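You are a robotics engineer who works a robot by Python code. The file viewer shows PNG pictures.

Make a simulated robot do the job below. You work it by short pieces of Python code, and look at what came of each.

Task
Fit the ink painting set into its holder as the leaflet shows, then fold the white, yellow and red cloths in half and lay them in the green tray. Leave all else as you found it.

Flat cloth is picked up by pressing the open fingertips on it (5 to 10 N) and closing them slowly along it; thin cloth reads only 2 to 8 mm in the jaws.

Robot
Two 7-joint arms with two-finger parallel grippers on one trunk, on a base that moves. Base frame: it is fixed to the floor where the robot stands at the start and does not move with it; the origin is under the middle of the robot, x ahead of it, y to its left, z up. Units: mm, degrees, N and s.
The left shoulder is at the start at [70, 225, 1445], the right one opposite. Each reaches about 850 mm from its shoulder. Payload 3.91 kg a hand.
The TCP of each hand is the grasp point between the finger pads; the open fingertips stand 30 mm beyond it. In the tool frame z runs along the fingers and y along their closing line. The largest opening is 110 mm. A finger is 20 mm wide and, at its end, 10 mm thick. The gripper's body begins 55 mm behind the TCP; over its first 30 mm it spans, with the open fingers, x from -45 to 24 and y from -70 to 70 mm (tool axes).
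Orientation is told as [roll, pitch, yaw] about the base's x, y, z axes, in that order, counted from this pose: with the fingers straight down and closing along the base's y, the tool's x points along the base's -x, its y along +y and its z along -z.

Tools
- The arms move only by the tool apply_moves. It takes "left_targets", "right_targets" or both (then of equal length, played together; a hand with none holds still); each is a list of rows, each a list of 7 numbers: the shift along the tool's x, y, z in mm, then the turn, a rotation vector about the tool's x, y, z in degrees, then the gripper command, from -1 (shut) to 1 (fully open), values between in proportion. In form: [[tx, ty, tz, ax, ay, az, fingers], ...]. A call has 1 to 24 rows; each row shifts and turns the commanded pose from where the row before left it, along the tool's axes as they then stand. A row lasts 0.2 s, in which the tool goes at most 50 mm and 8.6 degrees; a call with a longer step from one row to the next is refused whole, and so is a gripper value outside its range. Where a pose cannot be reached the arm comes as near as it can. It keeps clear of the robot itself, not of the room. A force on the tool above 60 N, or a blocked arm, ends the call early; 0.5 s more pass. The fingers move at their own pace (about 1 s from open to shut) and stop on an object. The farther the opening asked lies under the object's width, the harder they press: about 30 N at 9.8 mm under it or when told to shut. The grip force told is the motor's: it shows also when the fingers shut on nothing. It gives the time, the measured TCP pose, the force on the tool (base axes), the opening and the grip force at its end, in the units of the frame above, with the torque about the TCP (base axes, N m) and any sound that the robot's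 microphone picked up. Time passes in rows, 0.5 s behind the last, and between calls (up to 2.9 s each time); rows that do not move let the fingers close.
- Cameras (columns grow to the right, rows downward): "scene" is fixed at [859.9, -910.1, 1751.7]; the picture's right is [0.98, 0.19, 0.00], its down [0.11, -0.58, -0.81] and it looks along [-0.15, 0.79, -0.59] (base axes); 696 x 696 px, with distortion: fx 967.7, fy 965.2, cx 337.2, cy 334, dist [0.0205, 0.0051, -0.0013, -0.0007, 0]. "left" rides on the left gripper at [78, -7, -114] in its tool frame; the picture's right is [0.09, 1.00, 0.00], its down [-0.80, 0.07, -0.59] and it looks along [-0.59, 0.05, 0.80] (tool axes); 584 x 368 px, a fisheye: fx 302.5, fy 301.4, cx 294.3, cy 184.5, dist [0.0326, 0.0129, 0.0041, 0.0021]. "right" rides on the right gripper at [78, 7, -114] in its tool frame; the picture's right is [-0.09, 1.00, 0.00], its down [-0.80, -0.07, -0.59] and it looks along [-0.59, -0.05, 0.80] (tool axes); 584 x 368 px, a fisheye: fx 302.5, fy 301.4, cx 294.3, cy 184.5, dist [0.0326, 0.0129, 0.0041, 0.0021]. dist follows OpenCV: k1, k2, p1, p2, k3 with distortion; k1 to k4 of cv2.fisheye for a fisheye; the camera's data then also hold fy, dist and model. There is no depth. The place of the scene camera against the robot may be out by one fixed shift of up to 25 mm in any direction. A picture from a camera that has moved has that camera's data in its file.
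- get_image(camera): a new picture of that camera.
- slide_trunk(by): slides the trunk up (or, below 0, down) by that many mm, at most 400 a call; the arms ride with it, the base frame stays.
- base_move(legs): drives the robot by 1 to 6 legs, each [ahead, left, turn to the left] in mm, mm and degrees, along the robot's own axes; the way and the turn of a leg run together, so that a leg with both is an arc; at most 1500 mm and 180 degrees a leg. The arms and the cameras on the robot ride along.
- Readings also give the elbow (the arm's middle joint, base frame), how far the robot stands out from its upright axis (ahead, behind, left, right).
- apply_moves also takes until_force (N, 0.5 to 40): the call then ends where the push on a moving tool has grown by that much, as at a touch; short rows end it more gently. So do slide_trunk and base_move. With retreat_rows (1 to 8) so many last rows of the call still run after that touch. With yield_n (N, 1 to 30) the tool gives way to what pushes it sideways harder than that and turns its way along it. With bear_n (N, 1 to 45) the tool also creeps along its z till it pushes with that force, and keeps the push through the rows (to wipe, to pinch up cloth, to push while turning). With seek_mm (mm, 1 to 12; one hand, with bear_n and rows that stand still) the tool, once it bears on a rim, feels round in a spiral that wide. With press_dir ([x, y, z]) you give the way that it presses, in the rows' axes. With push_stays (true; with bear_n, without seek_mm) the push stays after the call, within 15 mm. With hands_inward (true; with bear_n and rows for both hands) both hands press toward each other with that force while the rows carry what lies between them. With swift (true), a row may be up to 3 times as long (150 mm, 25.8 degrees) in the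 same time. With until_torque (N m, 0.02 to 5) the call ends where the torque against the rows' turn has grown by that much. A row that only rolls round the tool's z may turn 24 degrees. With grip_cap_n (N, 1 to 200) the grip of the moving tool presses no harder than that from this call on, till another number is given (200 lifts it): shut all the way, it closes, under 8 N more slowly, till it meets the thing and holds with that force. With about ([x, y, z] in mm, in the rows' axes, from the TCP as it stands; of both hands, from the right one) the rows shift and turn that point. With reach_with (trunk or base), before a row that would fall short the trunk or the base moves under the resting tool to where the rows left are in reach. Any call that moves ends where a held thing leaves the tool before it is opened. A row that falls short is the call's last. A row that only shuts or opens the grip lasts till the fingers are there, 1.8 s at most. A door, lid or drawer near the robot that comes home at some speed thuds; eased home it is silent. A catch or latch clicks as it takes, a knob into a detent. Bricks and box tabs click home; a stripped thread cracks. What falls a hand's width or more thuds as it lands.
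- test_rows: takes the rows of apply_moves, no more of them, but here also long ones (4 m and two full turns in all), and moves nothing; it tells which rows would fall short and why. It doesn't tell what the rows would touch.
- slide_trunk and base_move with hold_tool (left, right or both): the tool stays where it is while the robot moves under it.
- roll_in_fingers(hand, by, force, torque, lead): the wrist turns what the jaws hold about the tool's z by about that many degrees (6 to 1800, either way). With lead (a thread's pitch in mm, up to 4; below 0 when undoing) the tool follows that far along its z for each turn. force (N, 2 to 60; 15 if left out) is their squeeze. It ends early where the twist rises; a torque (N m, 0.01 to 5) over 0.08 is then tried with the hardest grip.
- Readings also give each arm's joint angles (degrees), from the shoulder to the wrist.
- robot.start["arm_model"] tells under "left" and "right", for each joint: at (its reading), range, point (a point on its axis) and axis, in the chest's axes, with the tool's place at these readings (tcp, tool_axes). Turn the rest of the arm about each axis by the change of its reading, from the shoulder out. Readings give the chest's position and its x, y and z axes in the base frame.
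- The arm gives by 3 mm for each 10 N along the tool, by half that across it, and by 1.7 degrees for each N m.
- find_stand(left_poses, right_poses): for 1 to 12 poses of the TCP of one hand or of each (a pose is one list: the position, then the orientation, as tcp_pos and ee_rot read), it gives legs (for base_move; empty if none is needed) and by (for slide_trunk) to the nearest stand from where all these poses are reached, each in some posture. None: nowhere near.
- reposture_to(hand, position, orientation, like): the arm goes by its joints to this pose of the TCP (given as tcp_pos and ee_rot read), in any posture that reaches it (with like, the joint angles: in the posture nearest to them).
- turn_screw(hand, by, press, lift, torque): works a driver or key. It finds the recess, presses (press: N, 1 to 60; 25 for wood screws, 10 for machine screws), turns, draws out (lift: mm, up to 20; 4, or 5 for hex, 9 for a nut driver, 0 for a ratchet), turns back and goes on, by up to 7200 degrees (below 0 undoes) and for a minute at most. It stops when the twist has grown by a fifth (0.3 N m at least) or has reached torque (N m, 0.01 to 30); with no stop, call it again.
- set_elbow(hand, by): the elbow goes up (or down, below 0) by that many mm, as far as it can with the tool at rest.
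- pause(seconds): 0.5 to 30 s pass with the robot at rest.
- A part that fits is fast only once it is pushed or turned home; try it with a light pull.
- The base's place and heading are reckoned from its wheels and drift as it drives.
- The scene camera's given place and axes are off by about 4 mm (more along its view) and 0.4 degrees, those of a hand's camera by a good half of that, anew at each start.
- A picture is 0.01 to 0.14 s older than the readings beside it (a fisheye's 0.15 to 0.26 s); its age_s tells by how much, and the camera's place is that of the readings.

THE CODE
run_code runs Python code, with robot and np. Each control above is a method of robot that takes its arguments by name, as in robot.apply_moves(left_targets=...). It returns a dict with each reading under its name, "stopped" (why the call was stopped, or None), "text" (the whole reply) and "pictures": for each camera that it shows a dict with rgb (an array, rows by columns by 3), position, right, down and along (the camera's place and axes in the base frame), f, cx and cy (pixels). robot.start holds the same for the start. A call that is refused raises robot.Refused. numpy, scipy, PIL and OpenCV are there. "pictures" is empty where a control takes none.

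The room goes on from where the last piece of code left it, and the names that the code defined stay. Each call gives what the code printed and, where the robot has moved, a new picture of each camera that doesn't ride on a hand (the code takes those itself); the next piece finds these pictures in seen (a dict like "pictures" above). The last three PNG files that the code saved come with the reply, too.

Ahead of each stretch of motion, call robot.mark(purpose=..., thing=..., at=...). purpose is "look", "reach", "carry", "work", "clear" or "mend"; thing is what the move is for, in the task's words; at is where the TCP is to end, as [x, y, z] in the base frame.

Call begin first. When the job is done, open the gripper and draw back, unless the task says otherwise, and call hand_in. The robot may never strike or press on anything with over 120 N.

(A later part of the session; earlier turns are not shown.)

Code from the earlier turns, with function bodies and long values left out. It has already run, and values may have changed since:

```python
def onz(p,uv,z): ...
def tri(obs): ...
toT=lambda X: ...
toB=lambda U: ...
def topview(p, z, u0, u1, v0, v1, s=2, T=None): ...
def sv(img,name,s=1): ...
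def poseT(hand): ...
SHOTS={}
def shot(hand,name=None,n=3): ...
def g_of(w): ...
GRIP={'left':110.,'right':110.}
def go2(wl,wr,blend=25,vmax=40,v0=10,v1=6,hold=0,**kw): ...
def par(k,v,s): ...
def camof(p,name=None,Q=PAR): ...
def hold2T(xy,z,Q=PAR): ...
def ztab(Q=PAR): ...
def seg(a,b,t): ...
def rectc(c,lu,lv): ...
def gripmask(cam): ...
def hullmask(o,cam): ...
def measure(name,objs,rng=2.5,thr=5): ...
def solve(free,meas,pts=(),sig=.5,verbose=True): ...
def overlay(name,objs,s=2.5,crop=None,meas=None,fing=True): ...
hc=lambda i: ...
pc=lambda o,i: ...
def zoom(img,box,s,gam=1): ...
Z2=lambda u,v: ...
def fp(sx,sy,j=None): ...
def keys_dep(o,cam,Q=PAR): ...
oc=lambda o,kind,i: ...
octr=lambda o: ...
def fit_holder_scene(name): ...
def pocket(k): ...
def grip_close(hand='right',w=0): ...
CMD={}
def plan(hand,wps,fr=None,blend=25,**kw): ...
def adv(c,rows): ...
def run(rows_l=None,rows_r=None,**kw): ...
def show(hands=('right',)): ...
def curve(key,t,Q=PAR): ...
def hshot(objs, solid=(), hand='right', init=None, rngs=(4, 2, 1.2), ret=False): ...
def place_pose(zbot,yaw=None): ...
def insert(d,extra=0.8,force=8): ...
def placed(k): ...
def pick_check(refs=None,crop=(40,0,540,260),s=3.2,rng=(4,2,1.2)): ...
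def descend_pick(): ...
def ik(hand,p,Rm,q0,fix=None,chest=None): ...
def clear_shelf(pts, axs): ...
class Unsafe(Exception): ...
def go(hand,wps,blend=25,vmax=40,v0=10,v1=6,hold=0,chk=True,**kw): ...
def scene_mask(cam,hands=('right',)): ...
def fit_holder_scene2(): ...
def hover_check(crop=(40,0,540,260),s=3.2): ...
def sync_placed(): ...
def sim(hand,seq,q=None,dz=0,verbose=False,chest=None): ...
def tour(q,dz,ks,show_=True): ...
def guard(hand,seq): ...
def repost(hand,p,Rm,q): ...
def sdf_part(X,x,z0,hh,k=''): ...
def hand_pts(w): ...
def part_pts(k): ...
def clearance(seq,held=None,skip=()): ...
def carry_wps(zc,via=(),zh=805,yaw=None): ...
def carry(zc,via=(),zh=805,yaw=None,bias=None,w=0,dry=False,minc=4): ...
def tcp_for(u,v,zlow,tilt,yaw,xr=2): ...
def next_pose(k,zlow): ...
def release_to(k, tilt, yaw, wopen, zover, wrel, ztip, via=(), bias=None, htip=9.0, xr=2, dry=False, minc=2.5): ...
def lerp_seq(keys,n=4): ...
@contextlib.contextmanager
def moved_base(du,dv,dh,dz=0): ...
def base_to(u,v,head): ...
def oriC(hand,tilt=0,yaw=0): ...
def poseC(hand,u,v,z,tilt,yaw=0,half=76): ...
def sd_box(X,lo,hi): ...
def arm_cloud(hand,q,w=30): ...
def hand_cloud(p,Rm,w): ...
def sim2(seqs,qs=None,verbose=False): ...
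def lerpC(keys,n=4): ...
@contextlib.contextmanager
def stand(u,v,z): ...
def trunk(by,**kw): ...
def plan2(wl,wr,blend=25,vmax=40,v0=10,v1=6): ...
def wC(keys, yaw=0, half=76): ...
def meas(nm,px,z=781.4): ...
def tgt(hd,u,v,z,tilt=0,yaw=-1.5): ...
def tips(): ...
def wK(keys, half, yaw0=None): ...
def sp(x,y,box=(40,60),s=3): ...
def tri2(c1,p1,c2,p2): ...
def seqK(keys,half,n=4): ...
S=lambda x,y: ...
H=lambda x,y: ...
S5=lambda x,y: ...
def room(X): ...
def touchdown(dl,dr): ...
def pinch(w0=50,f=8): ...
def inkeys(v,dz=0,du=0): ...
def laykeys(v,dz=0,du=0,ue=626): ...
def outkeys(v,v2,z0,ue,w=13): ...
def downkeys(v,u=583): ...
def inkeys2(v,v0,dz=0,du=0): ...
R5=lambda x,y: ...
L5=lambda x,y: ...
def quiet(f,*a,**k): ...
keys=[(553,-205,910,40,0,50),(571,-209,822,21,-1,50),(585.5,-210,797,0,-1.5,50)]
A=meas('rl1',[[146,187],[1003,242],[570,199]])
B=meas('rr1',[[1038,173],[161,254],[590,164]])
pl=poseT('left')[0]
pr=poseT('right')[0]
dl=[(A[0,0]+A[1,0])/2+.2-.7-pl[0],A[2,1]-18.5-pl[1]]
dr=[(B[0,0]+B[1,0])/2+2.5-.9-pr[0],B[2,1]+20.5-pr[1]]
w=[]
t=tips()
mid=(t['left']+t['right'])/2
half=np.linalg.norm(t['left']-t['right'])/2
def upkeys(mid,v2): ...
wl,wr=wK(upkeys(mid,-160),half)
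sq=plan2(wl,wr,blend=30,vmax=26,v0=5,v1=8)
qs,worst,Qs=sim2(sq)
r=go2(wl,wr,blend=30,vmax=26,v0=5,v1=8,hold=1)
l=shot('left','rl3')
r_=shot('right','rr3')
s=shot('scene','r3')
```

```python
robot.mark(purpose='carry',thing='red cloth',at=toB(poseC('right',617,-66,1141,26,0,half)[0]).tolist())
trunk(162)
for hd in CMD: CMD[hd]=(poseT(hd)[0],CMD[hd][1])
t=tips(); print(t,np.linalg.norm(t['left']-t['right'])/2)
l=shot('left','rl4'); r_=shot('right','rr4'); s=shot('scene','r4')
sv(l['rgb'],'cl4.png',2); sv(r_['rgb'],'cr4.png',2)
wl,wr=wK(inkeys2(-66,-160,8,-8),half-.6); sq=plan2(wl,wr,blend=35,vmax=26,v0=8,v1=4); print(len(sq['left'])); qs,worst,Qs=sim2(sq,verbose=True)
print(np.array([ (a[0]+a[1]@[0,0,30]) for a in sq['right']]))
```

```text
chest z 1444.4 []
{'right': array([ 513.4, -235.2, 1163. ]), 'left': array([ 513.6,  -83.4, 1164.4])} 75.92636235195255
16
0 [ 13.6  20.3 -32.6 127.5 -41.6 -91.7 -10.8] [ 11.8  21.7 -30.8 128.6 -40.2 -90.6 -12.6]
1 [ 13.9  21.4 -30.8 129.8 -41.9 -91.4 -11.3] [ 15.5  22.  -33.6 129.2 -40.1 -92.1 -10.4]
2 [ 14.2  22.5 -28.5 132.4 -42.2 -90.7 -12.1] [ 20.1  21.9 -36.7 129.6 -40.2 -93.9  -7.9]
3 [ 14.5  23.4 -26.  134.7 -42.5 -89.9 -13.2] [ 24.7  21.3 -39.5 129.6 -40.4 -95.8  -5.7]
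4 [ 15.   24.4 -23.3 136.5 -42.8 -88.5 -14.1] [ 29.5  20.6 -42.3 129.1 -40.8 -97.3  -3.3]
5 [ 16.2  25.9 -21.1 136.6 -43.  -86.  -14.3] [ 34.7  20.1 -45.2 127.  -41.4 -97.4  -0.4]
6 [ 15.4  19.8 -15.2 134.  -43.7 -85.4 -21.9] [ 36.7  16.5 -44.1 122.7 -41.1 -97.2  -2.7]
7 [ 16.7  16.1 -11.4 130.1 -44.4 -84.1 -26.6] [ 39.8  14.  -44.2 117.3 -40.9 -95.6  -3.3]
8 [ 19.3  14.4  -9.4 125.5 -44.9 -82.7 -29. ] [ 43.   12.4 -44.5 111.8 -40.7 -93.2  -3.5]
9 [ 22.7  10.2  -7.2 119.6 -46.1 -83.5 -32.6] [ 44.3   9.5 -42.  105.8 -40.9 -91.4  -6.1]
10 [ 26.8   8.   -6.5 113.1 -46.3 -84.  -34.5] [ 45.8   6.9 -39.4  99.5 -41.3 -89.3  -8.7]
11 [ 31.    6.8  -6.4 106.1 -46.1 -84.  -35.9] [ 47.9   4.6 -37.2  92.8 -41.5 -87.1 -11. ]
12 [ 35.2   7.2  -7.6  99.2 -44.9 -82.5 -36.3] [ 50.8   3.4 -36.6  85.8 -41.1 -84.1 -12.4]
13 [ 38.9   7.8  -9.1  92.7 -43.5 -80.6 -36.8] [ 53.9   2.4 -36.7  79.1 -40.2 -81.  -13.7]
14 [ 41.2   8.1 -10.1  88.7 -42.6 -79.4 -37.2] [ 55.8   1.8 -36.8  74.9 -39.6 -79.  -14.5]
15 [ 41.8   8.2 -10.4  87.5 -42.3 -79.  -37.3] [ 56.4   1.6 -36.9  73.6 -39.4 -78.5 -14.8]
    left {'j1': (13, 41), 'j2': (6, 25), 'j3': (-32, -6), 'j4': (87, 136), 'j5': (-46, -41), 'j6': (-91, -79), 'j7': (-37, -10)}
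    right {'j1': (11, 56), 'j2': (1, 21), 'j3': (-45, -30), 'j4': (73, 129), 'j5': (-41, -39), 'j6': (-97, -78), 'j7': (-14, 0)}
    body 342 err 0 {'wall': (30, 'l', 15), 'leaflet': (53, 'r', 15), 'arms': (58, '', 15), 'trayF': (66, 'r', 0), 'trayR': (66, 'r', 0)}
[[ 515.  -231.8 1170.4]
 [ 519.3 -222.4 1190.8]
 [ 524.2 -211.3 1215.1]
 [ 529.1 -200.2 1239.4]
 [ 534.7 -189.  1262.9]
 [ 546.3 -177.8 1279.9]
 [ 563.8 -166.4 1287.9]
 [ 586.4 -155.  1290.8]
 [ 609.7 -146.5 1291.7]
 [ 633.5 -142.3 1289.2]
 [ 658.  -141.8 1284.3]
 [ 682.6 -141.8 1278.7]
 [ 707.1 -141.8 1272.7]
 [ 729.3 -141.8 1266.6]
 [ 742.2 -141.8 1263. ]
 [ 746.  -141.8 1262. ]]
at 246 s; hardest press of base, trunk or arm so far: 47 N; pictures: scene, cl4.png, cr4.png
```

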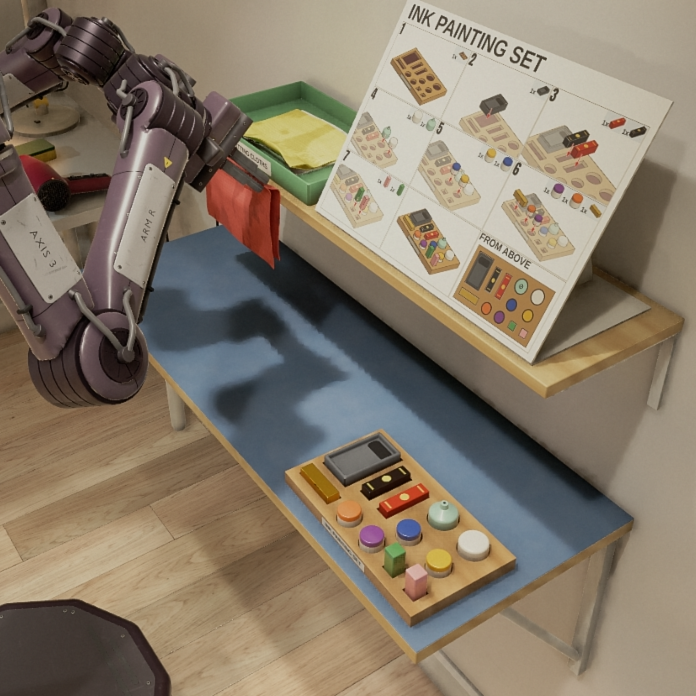

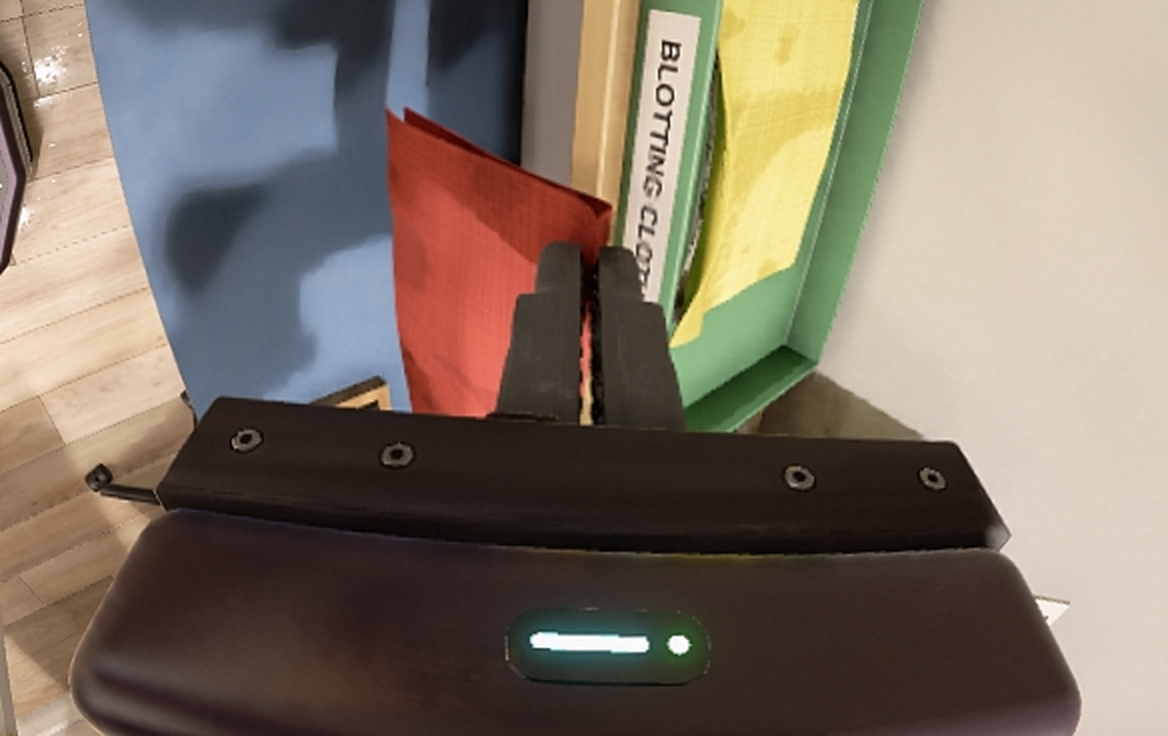

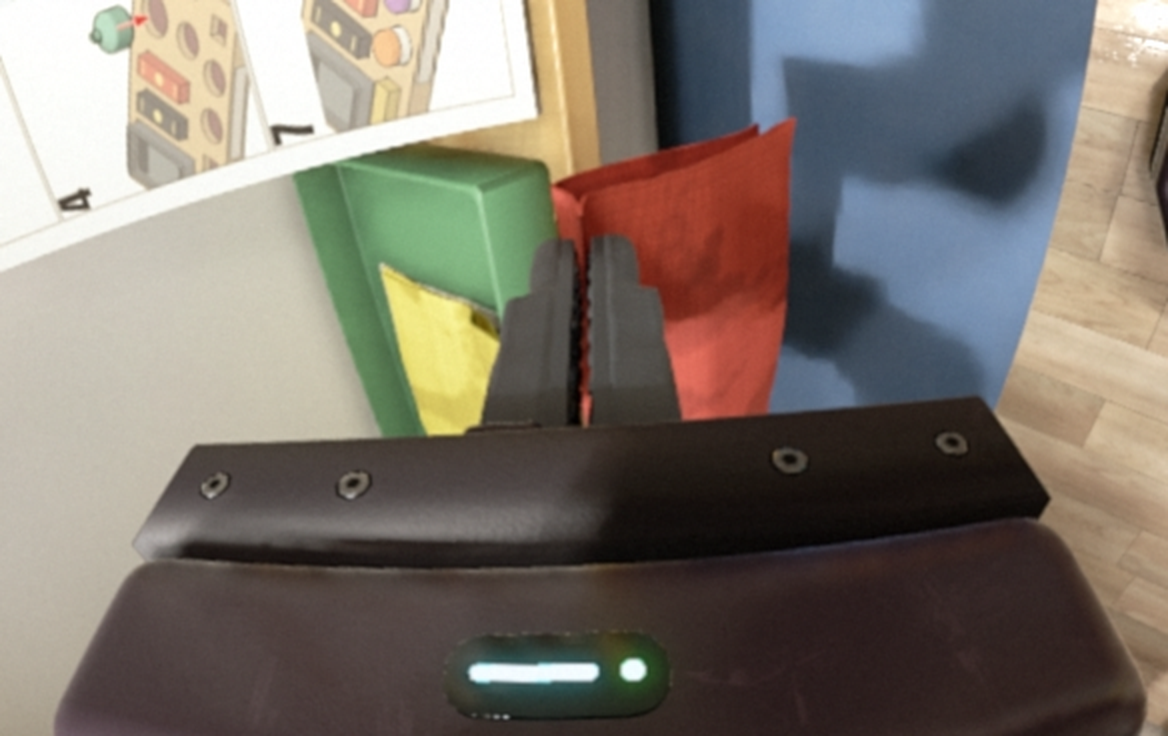

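```python
cs=camof(SHOTS['r4'],'r4'); cl_=camof(SHOTS['rl4'],'rl4'); cr_=camof(SHOTS['rr4'],'rr4')
print('rim near-right by right',meas('rr4',[[478,188]],1142.5),' rim far-right by left',meas('rl4',[[818,367]],1142.5))
X,e=tri([(cl_,H(792,266)[None]),(cr_,H(381,264)[None])]); print('yellow far-right',toT(X),e, meas('rl4',[[792,266]],1118.5),meas('rr4',[[381,264]],1118.5))
print('label top-right',meas('rl4',[[700,14]],1136.5))
for k in ([(526,-150,1230,55,0,0),(544,-132,1287,62,0,0),(612,-84,1295,59,0,0),(688,-66,1278,51,0,0),(746,-66,1262,46,0,0)],):
    wl,wr=wK(k,half-.6); sq=plan2(wl,wr,blend=35,vmax=26,v0=8,v1=4); print(len(sq['left'])); qs,worst,Qs=sim2(sq)
    print(np.array([ (a[0]+a[1]@[0,0,30]) for a in sq['right']]))
```

```text
rim near-right by right [[ 583.3 -240.  1142.5]]  rim far-right by left [[ 793.7 -250.3 1142.5]]
yellow far-right [ 739.7 -160.6 1120.5] [1.4 1.4] [[ 747.7 -164.  1118.5]] [[ 741.  -159.8 1118.5]]
label top-right [[ 585.   -17.  1136.5]]
16
    left {'j1': (14, 42), 'j2': (8, 29), 'j3': (-37, -8), 'j4': (86, 134), 'j5': (-49, -41), 'j6': (-91, -78), 'j7': (-33, -2)}
    right {'j1': (11, 56), 'j2': (1, 28), 'j3': (-43, -30), 'j4': (73, 132), 'j5': (-41, -39), 'j6': (-93, -78), 'j7': (-14, 0)}
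    body 357 err 0 {'wall': (30, 'l', 15), 'leaflet': (53, 'r', 15), 'arms': (58, '', 15), 'trayF': (66, 'r', 0), 'trayR': (66, 'r', 0)}
[[ 515.  -234.1 1170.9]
 [ 519.2 -231.  1192.9]
 [ 524.4 -226.9 1218.9]
 [ 530.8 -221.  1244.3]
 [ 538.9 -213.2 1268.2]
 [ 552.  -202.7 1284.2]
 [ 570.4 -189.2 1290.1]
 [ 591.1 -174.8 1292.4]
 [ 612.9 -163.  1292.6]
 [ 635.6 -154.5 1289.5]
 [ 659.4 -148.6 1284.4]
 [ 683.3 -144.1 1278.7]
 [ 707.4 -142.  1272.6]
 [ 729.4 -141.8 1266.6]
 [ 742.3 -141.8 1263. ]
 [ 746.  -141.8 1262. ]]
at 246 s; hardest press of base, trunk or arm so far: 47 N; pictures: none, as the robot has not moved
```

```python
k=[(526,-150,1230,55,0,0),(544,-132,1288,62,0,0),(612,-84,1297,59,0,0),(688,-67,1280,51,0,0),(745,-67,1263,46,0,0)]
wl,wr=wK(k,half-.4)
r=go2(wl,wr,blend=35,vmax=26,v0=8,v1=4,hold=2)
print(r['stopped']); show(('left','right'))
l=shot('left','rl5'); r_=shot('right','rr5'); s=shot('scene','r5')
sv(l['rgb'],'cl5.png',2); sv(r_['rgb'],'cr5.png',2); sv(zoom(s['rgb'],(150,0,420,240),4,.8),'z.png')
```

```text
None
left T [ 722.9    9.6 1284.3] rpy [ 46.2   0.1 -89.9] | -cmd [-0.5  0.6  0.5] [ 0.1 -0.2  0.1] F [-2.7 -2.1  2.5] w 2.7 g 9.7 
   q [41.6, 8.3, -10.1, 89.1, -45.4, -79.7, -34.3] elbow [ 310.1  114.4 1235. ] j5 [ 544.    70.1 1396.4] j6 [ 582.5    9.2 1417.2] t 250.3
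right T [ 724.4 -144.4 1285.5] rpy [-46.5   0.1  89.4] | -cmd [ 1.  -1.4  1.7] [-0.1 -0.5 -0.6] F [-0.5  2.1  1.8] w 2.4 g 24.9 
   q [55.4, 2.0, -36.5, 76.0, -38.8, -80.0, -15.2] elbow [ 355.7 -373.8 1287. ] j5 [ 559.9 -214.  1412.3] j6 [ 583.4 -142.8 1417.3] t 250.3
at 251 s; hardest press of base, trunk or arm so far: 47 N; pictures: scene, cl5.png, cr5.png, z.png
```

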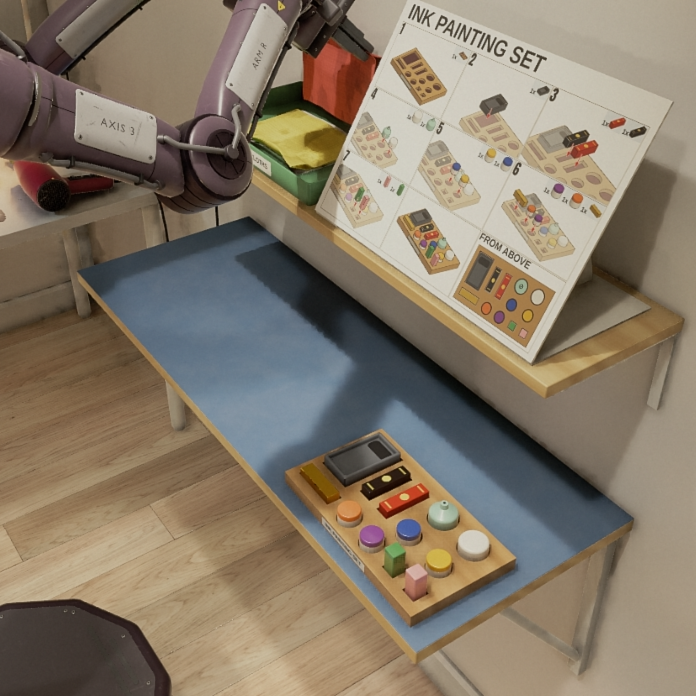

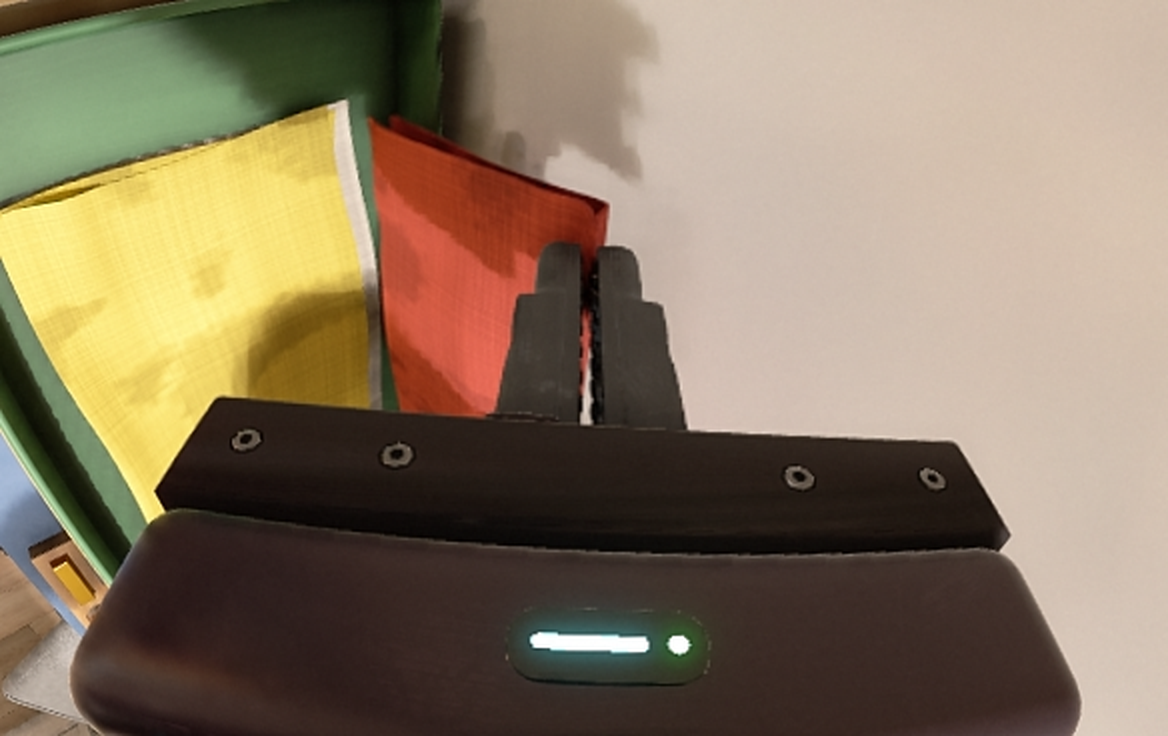

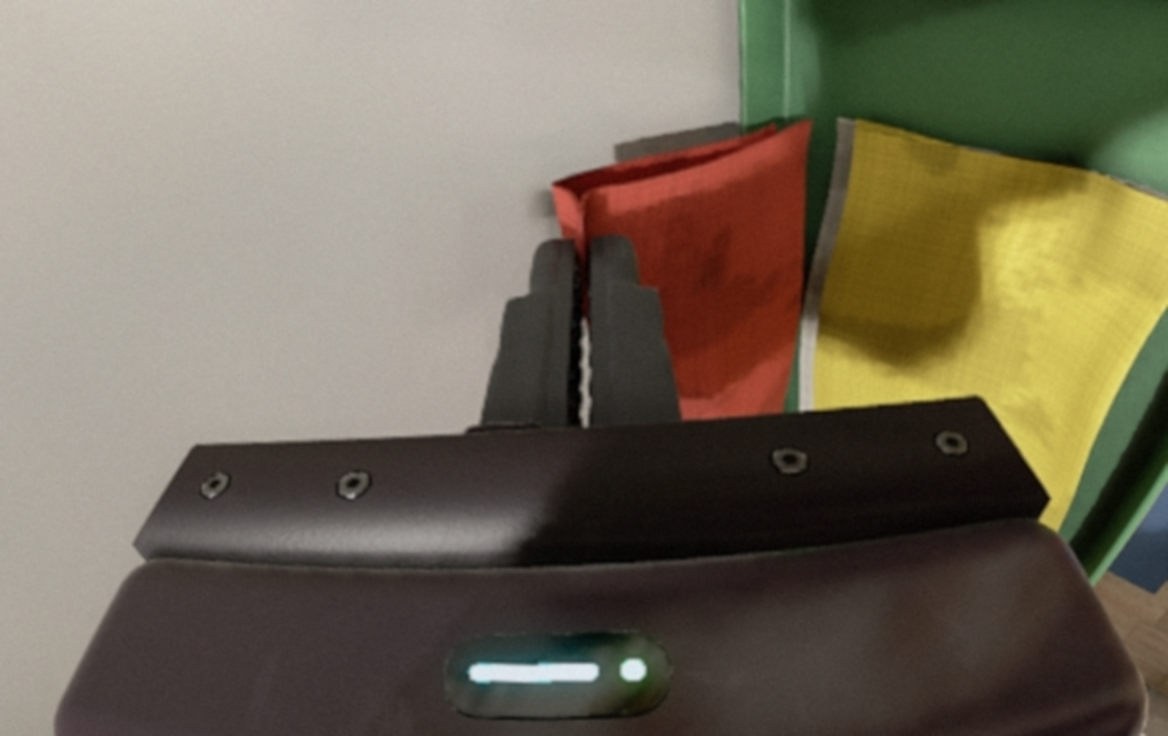

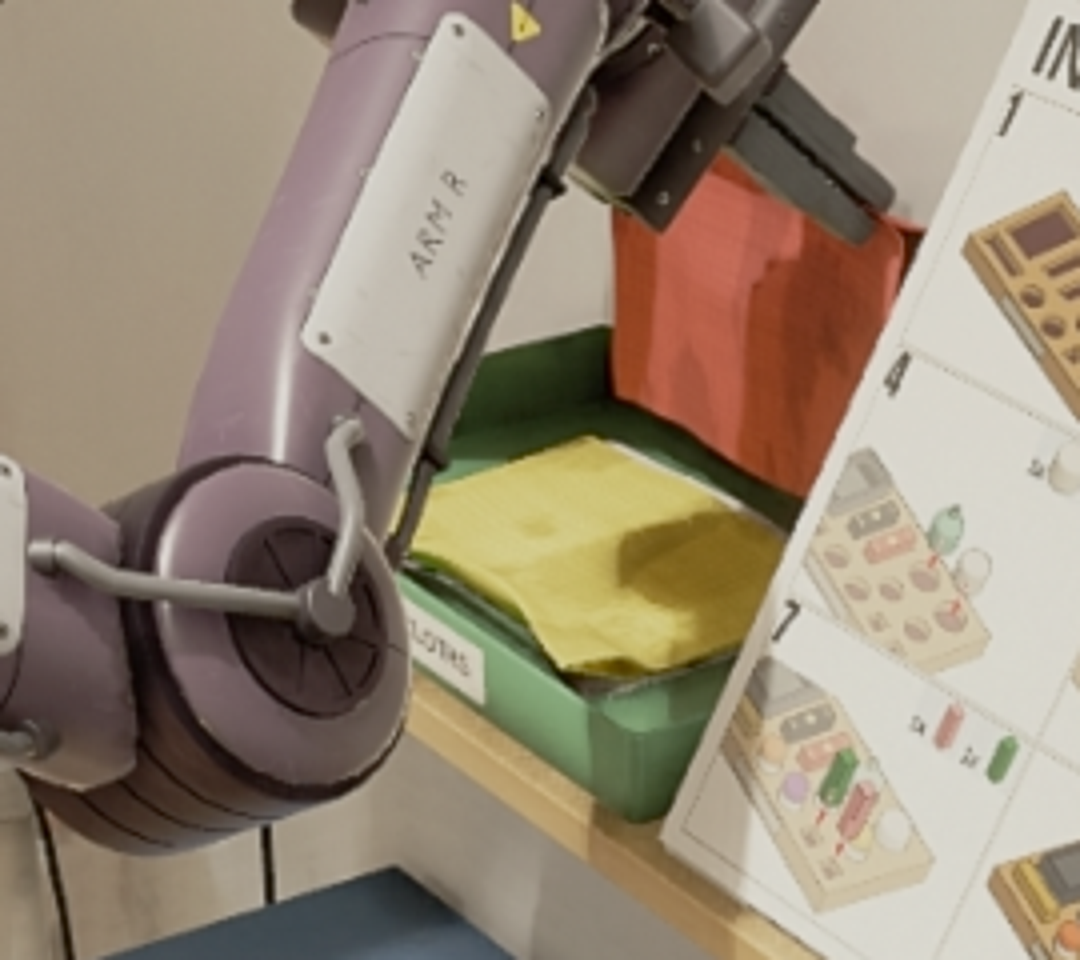

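```python
k=[(733,-67,1248,46,0,0),(708,-67,1229,44,0,0),(652,-67,1178,37,0,0),(615,-67,1143,28,0,0)]
wl,wr=wK(k,half-.3); sq=plan2(wl,wr,blend=15,vmax=16,v0=6,v1=4); print(len(sq['left'])); qs,worst,Qs=sim2(sq)
assert worst['trayF'][0]>=10 and min(np.array(Qs[h])[:,5].min() for h in Qs)>-98.5
r=go2(wl,wr,blend=15,vmax=16,v0=6,v1=4,hold=2)
print(r['stopped']); show(('left','right'))
l=shot('left','rl6'); r_=shot('right','rr6'); s=shot('scene','r6')
sv(zoom(l['rgb'],(180,40,460,230),4,.7),'cl6.png'); sv(zoom(r_['rgb'],(130,40,410,230),4,.7),'cr6.png'); sv(zoom(s['rgb'],(180,60,380,220),5,.8),'z.png')
```

```text
13
    left {'j1': (20, 41), 'j2': (-6, 9), 'j3': (-10, 3), 'j4': (88, 102), 'j5': (-54, -45), 'j6': (-97, -78), 'j7': (-40, -33)}
    right {'j1': (30, 54), 'j2': (-6, 3), 'j3': (-37, -24), 'j4': (75, 89), 'j5': (-46, -38), 'j6': (-96, -79), 'j7': (-18, -13)}
    body 251 err 0 {'trayF': (11, 'l', 12), 'shelf': (29, 'l', 12), 'wall': (35, 'r', 0), 'trayL': (53, 'l', 12), 'leaflet': (54, 'r', 0)}
None
left T [ 599.9    9.4 1169.2] rpy [ 28.2   0.1 -89.6] | -cmd [-1.   0.3 -0.3] [ 0.1 -0.2  0.4] F [-1.8  0.7  2.3] w 2.7 g 10.0 
   q [19.7, -6.4, 3.4, 103.5, -54.6, -97.4, -39.9] elbow [ 217.3   42.1 1171. ] j5 [ 469.2   65.3 1306.7] j6 [ 507.     8.4 1337.8] t 254.5
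right T [ 602.4 -143.6 1170.6] rpy [-28.4   0.2  89.3] | -cmd [ 1.5 -0.5  1.1] [-0.2 -0.4 -0.7] F [0.2 1.  2. ] w 2.4 g 26.1 
   q [30.4, -5.5, -25.6, 90.4, -45.7, -96.6, -18.0] elbow [ 265.2 -338.7 1197. ] j5 [ 492.2 -212.5 1320.8] j6 [ 509.1 -141.7 1339.1] t 254.5
at 255 s; hardest press of base, trunk or arm so far: 47 N; pictures: scene, cl6.png, cr6.png, z.png
```

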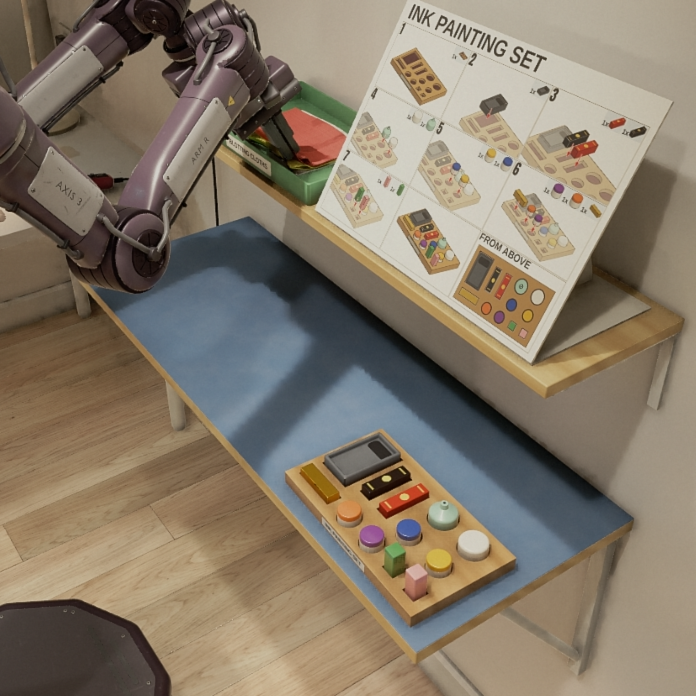

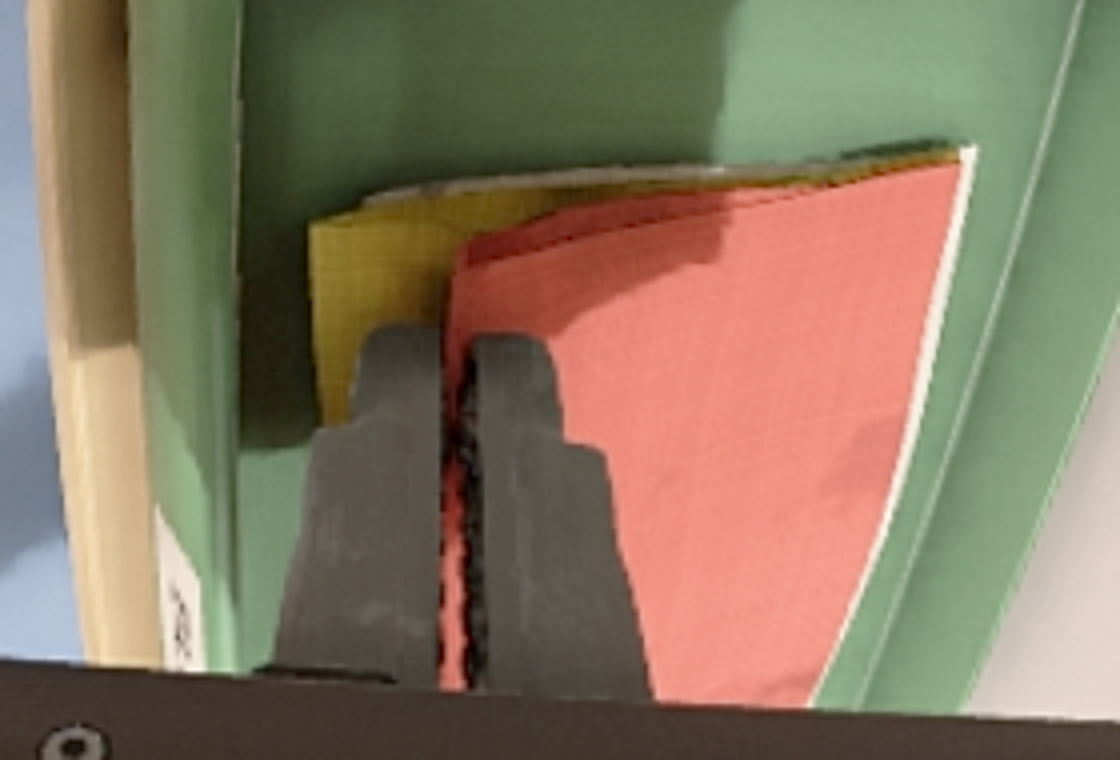

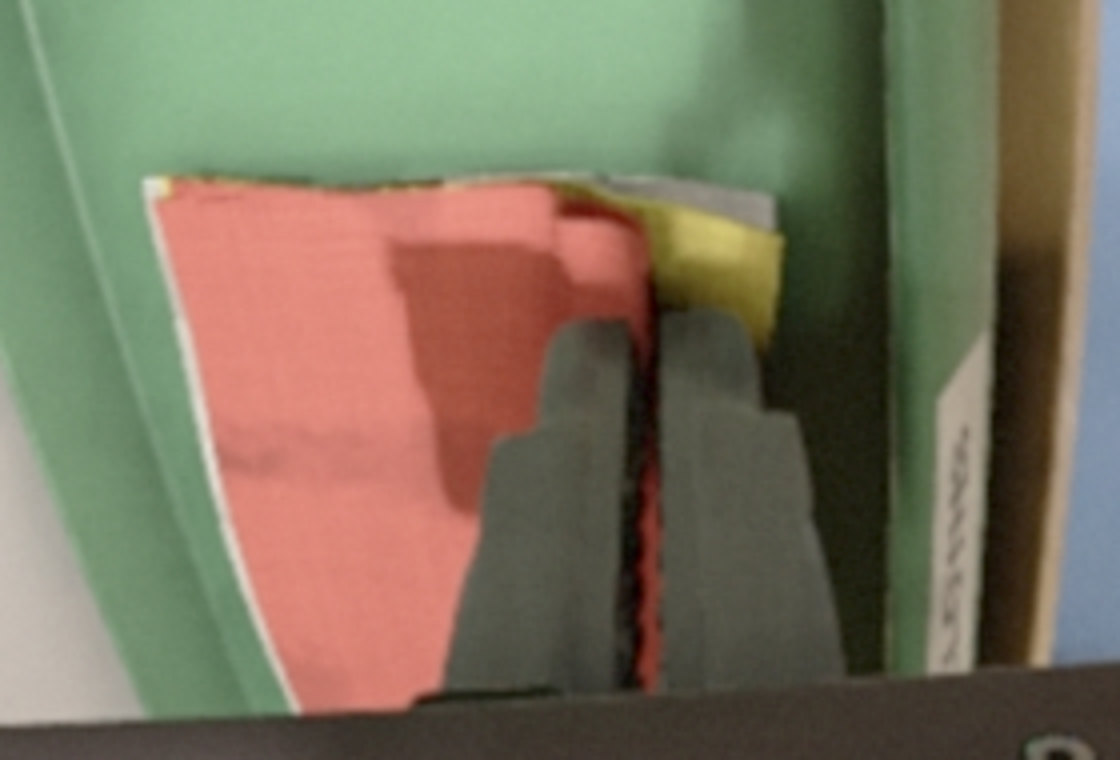

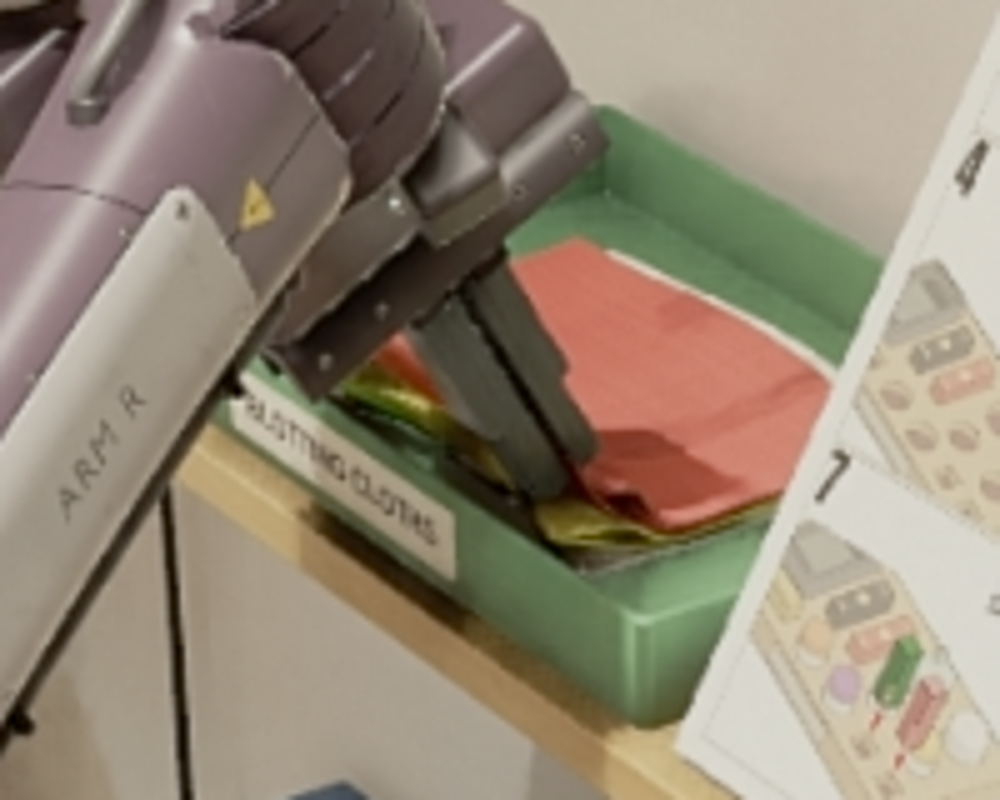

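```python
GR=dict(GRIP); GRIP['left']=GRIP['right']=12
for kk in ([(613,-67,1168,32,0,12),(588,-75,1200,42,0,12),(545,-105,1200,46,0,45),(488,-145,1175,46,0,110)],[(613,-67,1168,32,0,12),(588,-75,1200,42,0,12),(545,-105,1198,45,0,45),(480,-150,1160,44,0,110)]):
    wl,wr=wK(kk,77); sq=plan2(wl,wr,blend=20,vmax=30,v0=5,v1=6); print(len(sq['left'])); qs,worst,Qs=sim2(sq); print(qs)
    print({k:round(float(d.min())) for k,d in room(np.vstack([hand_cloud(*sq[h][-1]) for h in sq])).items()})
GRIP.update(GR)
```

```text
10
    left {'j1': (8, 20), 'j2': (-6, 21), 'j3': (-30, 3), 'j4': (103, 133), 'j5': (-56, -53), 'j6': (-97, -89), 'j7': (-40, 0)}
    right {'j1': (12, 30), 'j2': (-5, 23), 'j3': (-35, -25), 'j4': (90, 132), 'j5': (-48, -46), 'j6': (-96, -93), 'j7': (-18, 0)}
    body 249 err 0 {'trayF': (10, 'l', 0), 'shelf': (31, 'l', 0), 'trayL': (53, 'l', 0), 'arms': (59, '', 0), 'bracket': (64, 'l', 0)}
{'left': array([  9.8,  21.8, -30.2, 133.2, -53.7, -92.7,   0.2]), 'right': array([ 12. ,  23.2, -34.2, 132.6, -48.9, -93.6,  -0.6])}
{'shelf': 112, 'trayF': 89, 'trayL': 158, 'trayR': 90, 'trayB': 254, 'leaflet': 99, 'wall': 250, 'set': 330, 'bracket': 182}
10
    left {'j1': (7, 20), 'j2': (-6, 21), 'j3': (-31, 3), 'j4': (103, 132), 'j5': (-56, -54), 'j6': (-97, -90), 'j7': (-40, 1)}
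    right {'j1': (9, 30), 'j2': (-5, 23), 'j3': (-33, -25), 'j4': (90, 132), 'j5': (-49, -46), 'j6': (-96, -92), 'j7': (-18, 0)}
    body 248 err 0 {'trayF': (10, 'l', 0), 'shelf': (31, 'l', 0), 'trayL': (53, 'l', 0), 'arms': (59, '', 0), 'bracket': (64, 'l', 0)}
{'left': array([  9. ,  21.6, -31.5, 132.3, -54.2, -93. ,   1.6]), 'right': array([  9.5,  23.8, -33.2, 132.7, -49.2, -92.6,  -0.6])}
{'shelf': 100, 'trayF': 81, 'trayL': 157, 'trayR': 81, 'trayB': 255, 'leaflet': 95, 'wall': 256, 'set': 316, 'bracket': 178}
at 255 s; hardest press of base, trunk or arm so far: 47 N; pictures: none, as the robot has not moved
```

```python
d=CMD['right'][1].T@np.array([-3.5,0,0.])
r=run([[0,0,0,0,0,0,-1]]*2,[[*map(float,d),0,0,0,-1],[0,0,0,0,0,0,-1]]); print(r['stopped'])
kk=[(612,-67,1168,32,0,12),(588,-75,1200,42,0,12),(545,-105,1200,46,0,45),(488,-145,1175,46,0,110)]
wl,wr=wK(kk,77)
robot.mark(purpose='clear',thing='red cloth',at=toB(wr[-1][0]).tolist())
r=run([[0,0,0,0,0,0,g_of(12)]],[[0,0,0,0,0,0,g_of(12)]]); print(r['stopped']); show(('left','right'))
l=shot('left','rl8',1); r_=shot('right','rr8',1)
r=go2(wl,wr,blend=20,vmax=30,v0=5,v1=6,hold=1)
print(r['stopped']); show(('left','right'))
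l2=shot('left','rl9'); r2=shot('right','rr9'); s=shot('scene','r9',5)
sv(np.vstack([l['rgb'],l2['rgb']]),'cl8.png',1.5); sv(np.vstack([r_['rgb'],r2['rgb']]),'cr8.png',1.5); sv(zoom(s['rgb'],(180,60,380,220),5,.9),'z.png')
```

```text
None
None
left T [ 599.3    9.  1169.2] rpy [ 28.2   0.1 -89.6] | -cmd [-1.6 -0.1 -0.3] [ 0.1 -0.2  0.4] F [-0.9  0.8  3.3] w 11.7 g 0.0 
   q [19.6, -6.5, 3.4, 103.6, -54.6, -97.5, -39.9] elbow [ 216.6   41.4 1170. ] j5 [ 468.7   65.  1306.6] j6 [ 506.4    8.1 1337.7] t 256.8
right T [ 598.2 -144.2 1170.1] rpy [-28.    0.   89.2] | -cmd [ 0.8 -1.   0.6] [-0.   0.  -0.8] F [-0.6 -0.1  1.3] w 12.3 g 0.0 
   q [29.5, -5.9, -25.0, 91.3, -45.8, -97.2, -18.3] elbow [ 261.  -335.8 1194. ] j5 [ 488.9 -213.5 1320.1] j6 [ 506.  -143.1 1339.6] t 256.8
None
left T [ 465.5  -69.  1195.7] rpy [ 46.    0.1 -89.8] | -cmd [-0.9 -1.  -0.1] [0.1 0.  0.2] F [-2.5  1.9  1.5] w 110.1 g 0.1 
   q [9.6, 21.1, -30.1, 133.4, -55.1, -93.6, 1.1] elbow [ 161.3  172.7 1167. ] j5 [ 329.8    4.7 1326.5] j6 [ 325.8  -70.2 1328.5] t 260.0
right T [ 466.1 -221.7 1196.1] rpy [-46.2   0.   89.4] | -cmd [-0.3  0.3  0.3] [-0.  -0.2 -0.6] F [-0.4 -0.7  1.8] w 110.1 g 0.1 
   q [15.1, 28.6, -40.6, 133.6, -34.5, -93.3, -6.8] elbow [ 184.6 -507.4 1188. ] j5 [ 322.1 -294.6 1319.1] j6 [ 325.9 -220.2 1328.5] t 260.0
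at 260 s; hardest press of base, trunk or arm so far: 47 N; pictures: scene, cl8.png, cr8.png, z.png
```

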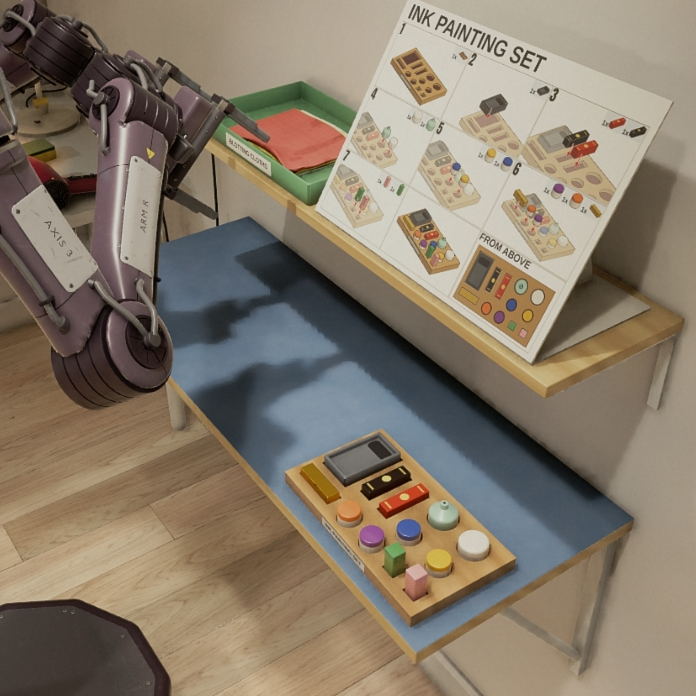

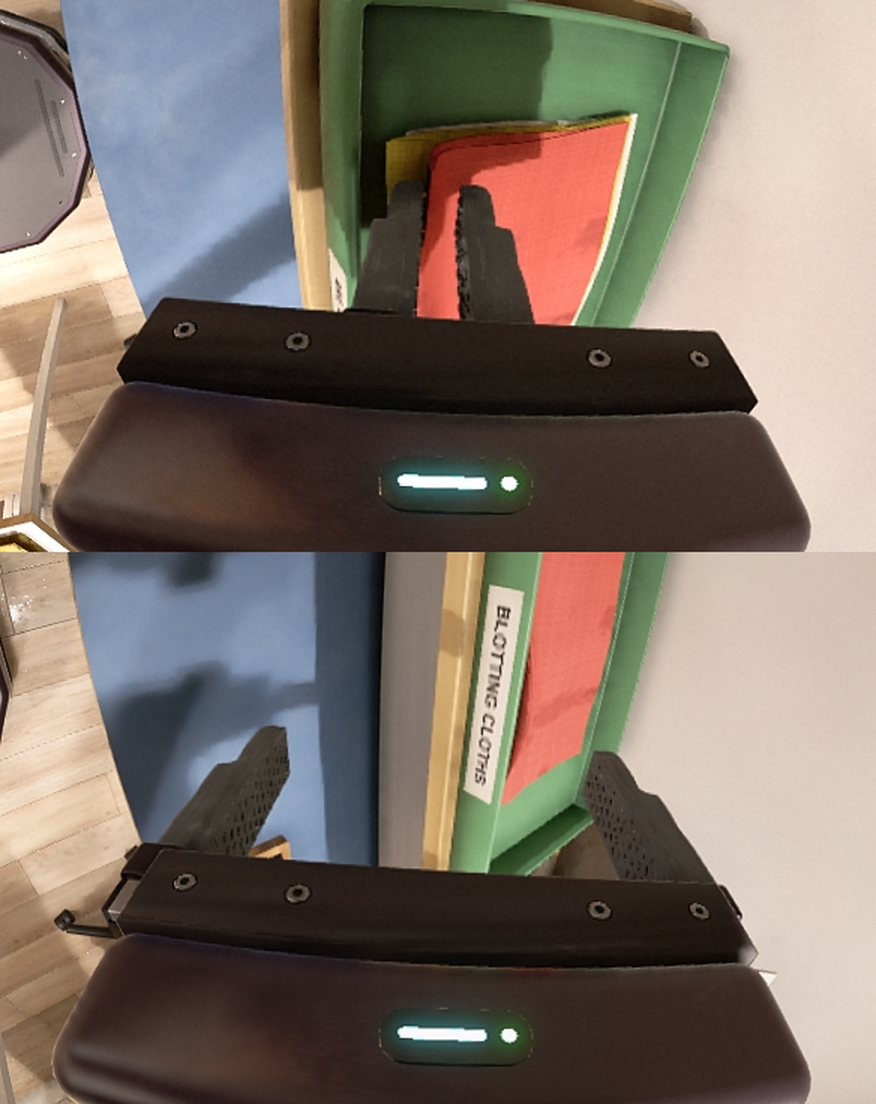

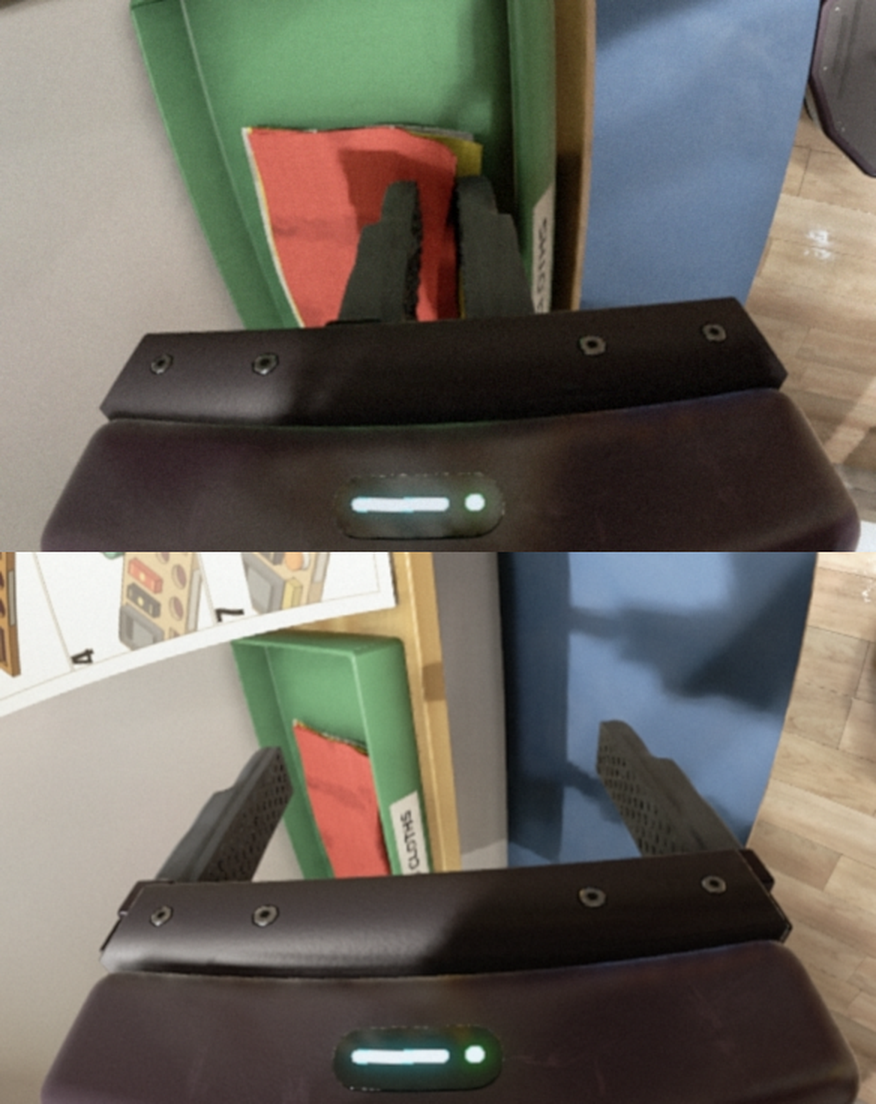

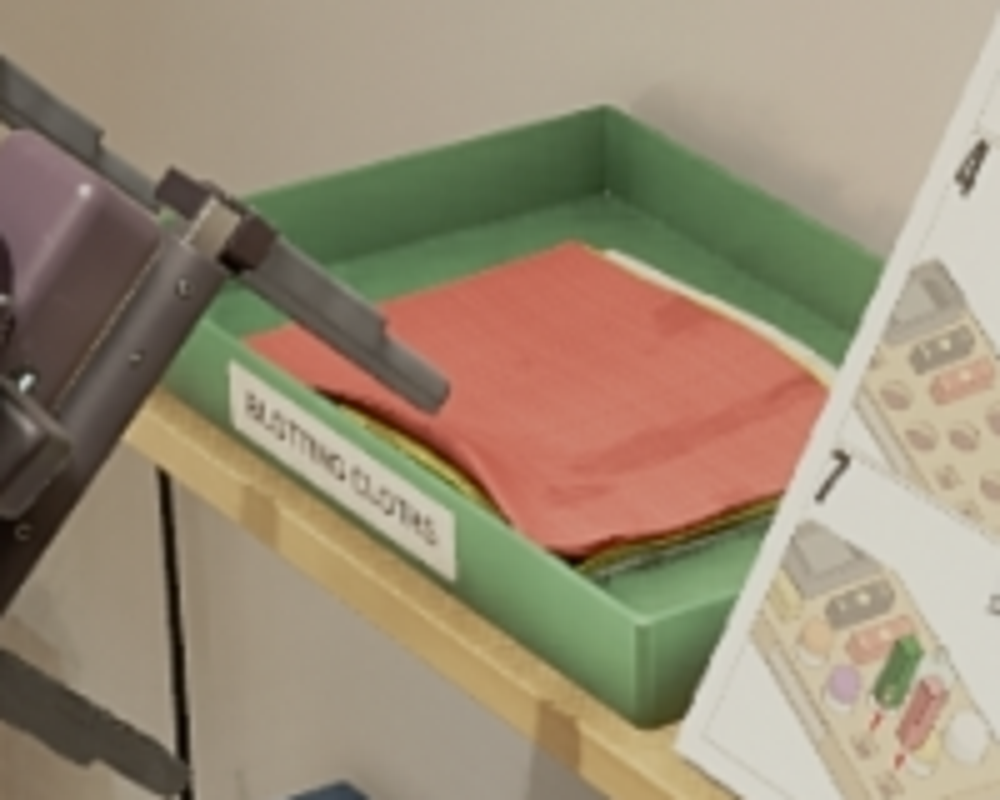

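```python
s=shot('scene','fin',6); cs=camof(s,'fin')
sv(np.hstack([SHOTS['s0']['rgb'],s['rgb']]),'cmp.png',1.1)
a=zoom(s['rgb'],(275,415,530,635),4,.9); b=zoom(s['rgb'],(440,225,570,355),6,.9)
pad=np.zeros((a.shape[0],b.shape[1],3),np.uint8); pad[:b.shape[0]]=b
sv(np.hstack([a,pad]),'z.png',.9)
sv(topview(cs,1123,570,790,-260,90,s=3),'tv0.png')
print(toT(onz(cs,np.array([S5(246,338),S5(573,241),S5(578,560)]),1123)))
print(toT(onz(cs,np.array([S5(606,105),S5(638,622)]),1141)))
```

```text
[[ 603.5   16.2 1123. ]
 [ 727.9   22.6 1123. ]
 [ 605.5 -172.9 1123. ]]
[[ 775.7   76.3 1141. ]
 [ 579.5 -245.  1141. ]]
at 260 s; hardest press of base, trunk or arm so far: 47 N; pictures: cmp.png, z.png, tv0.png
```

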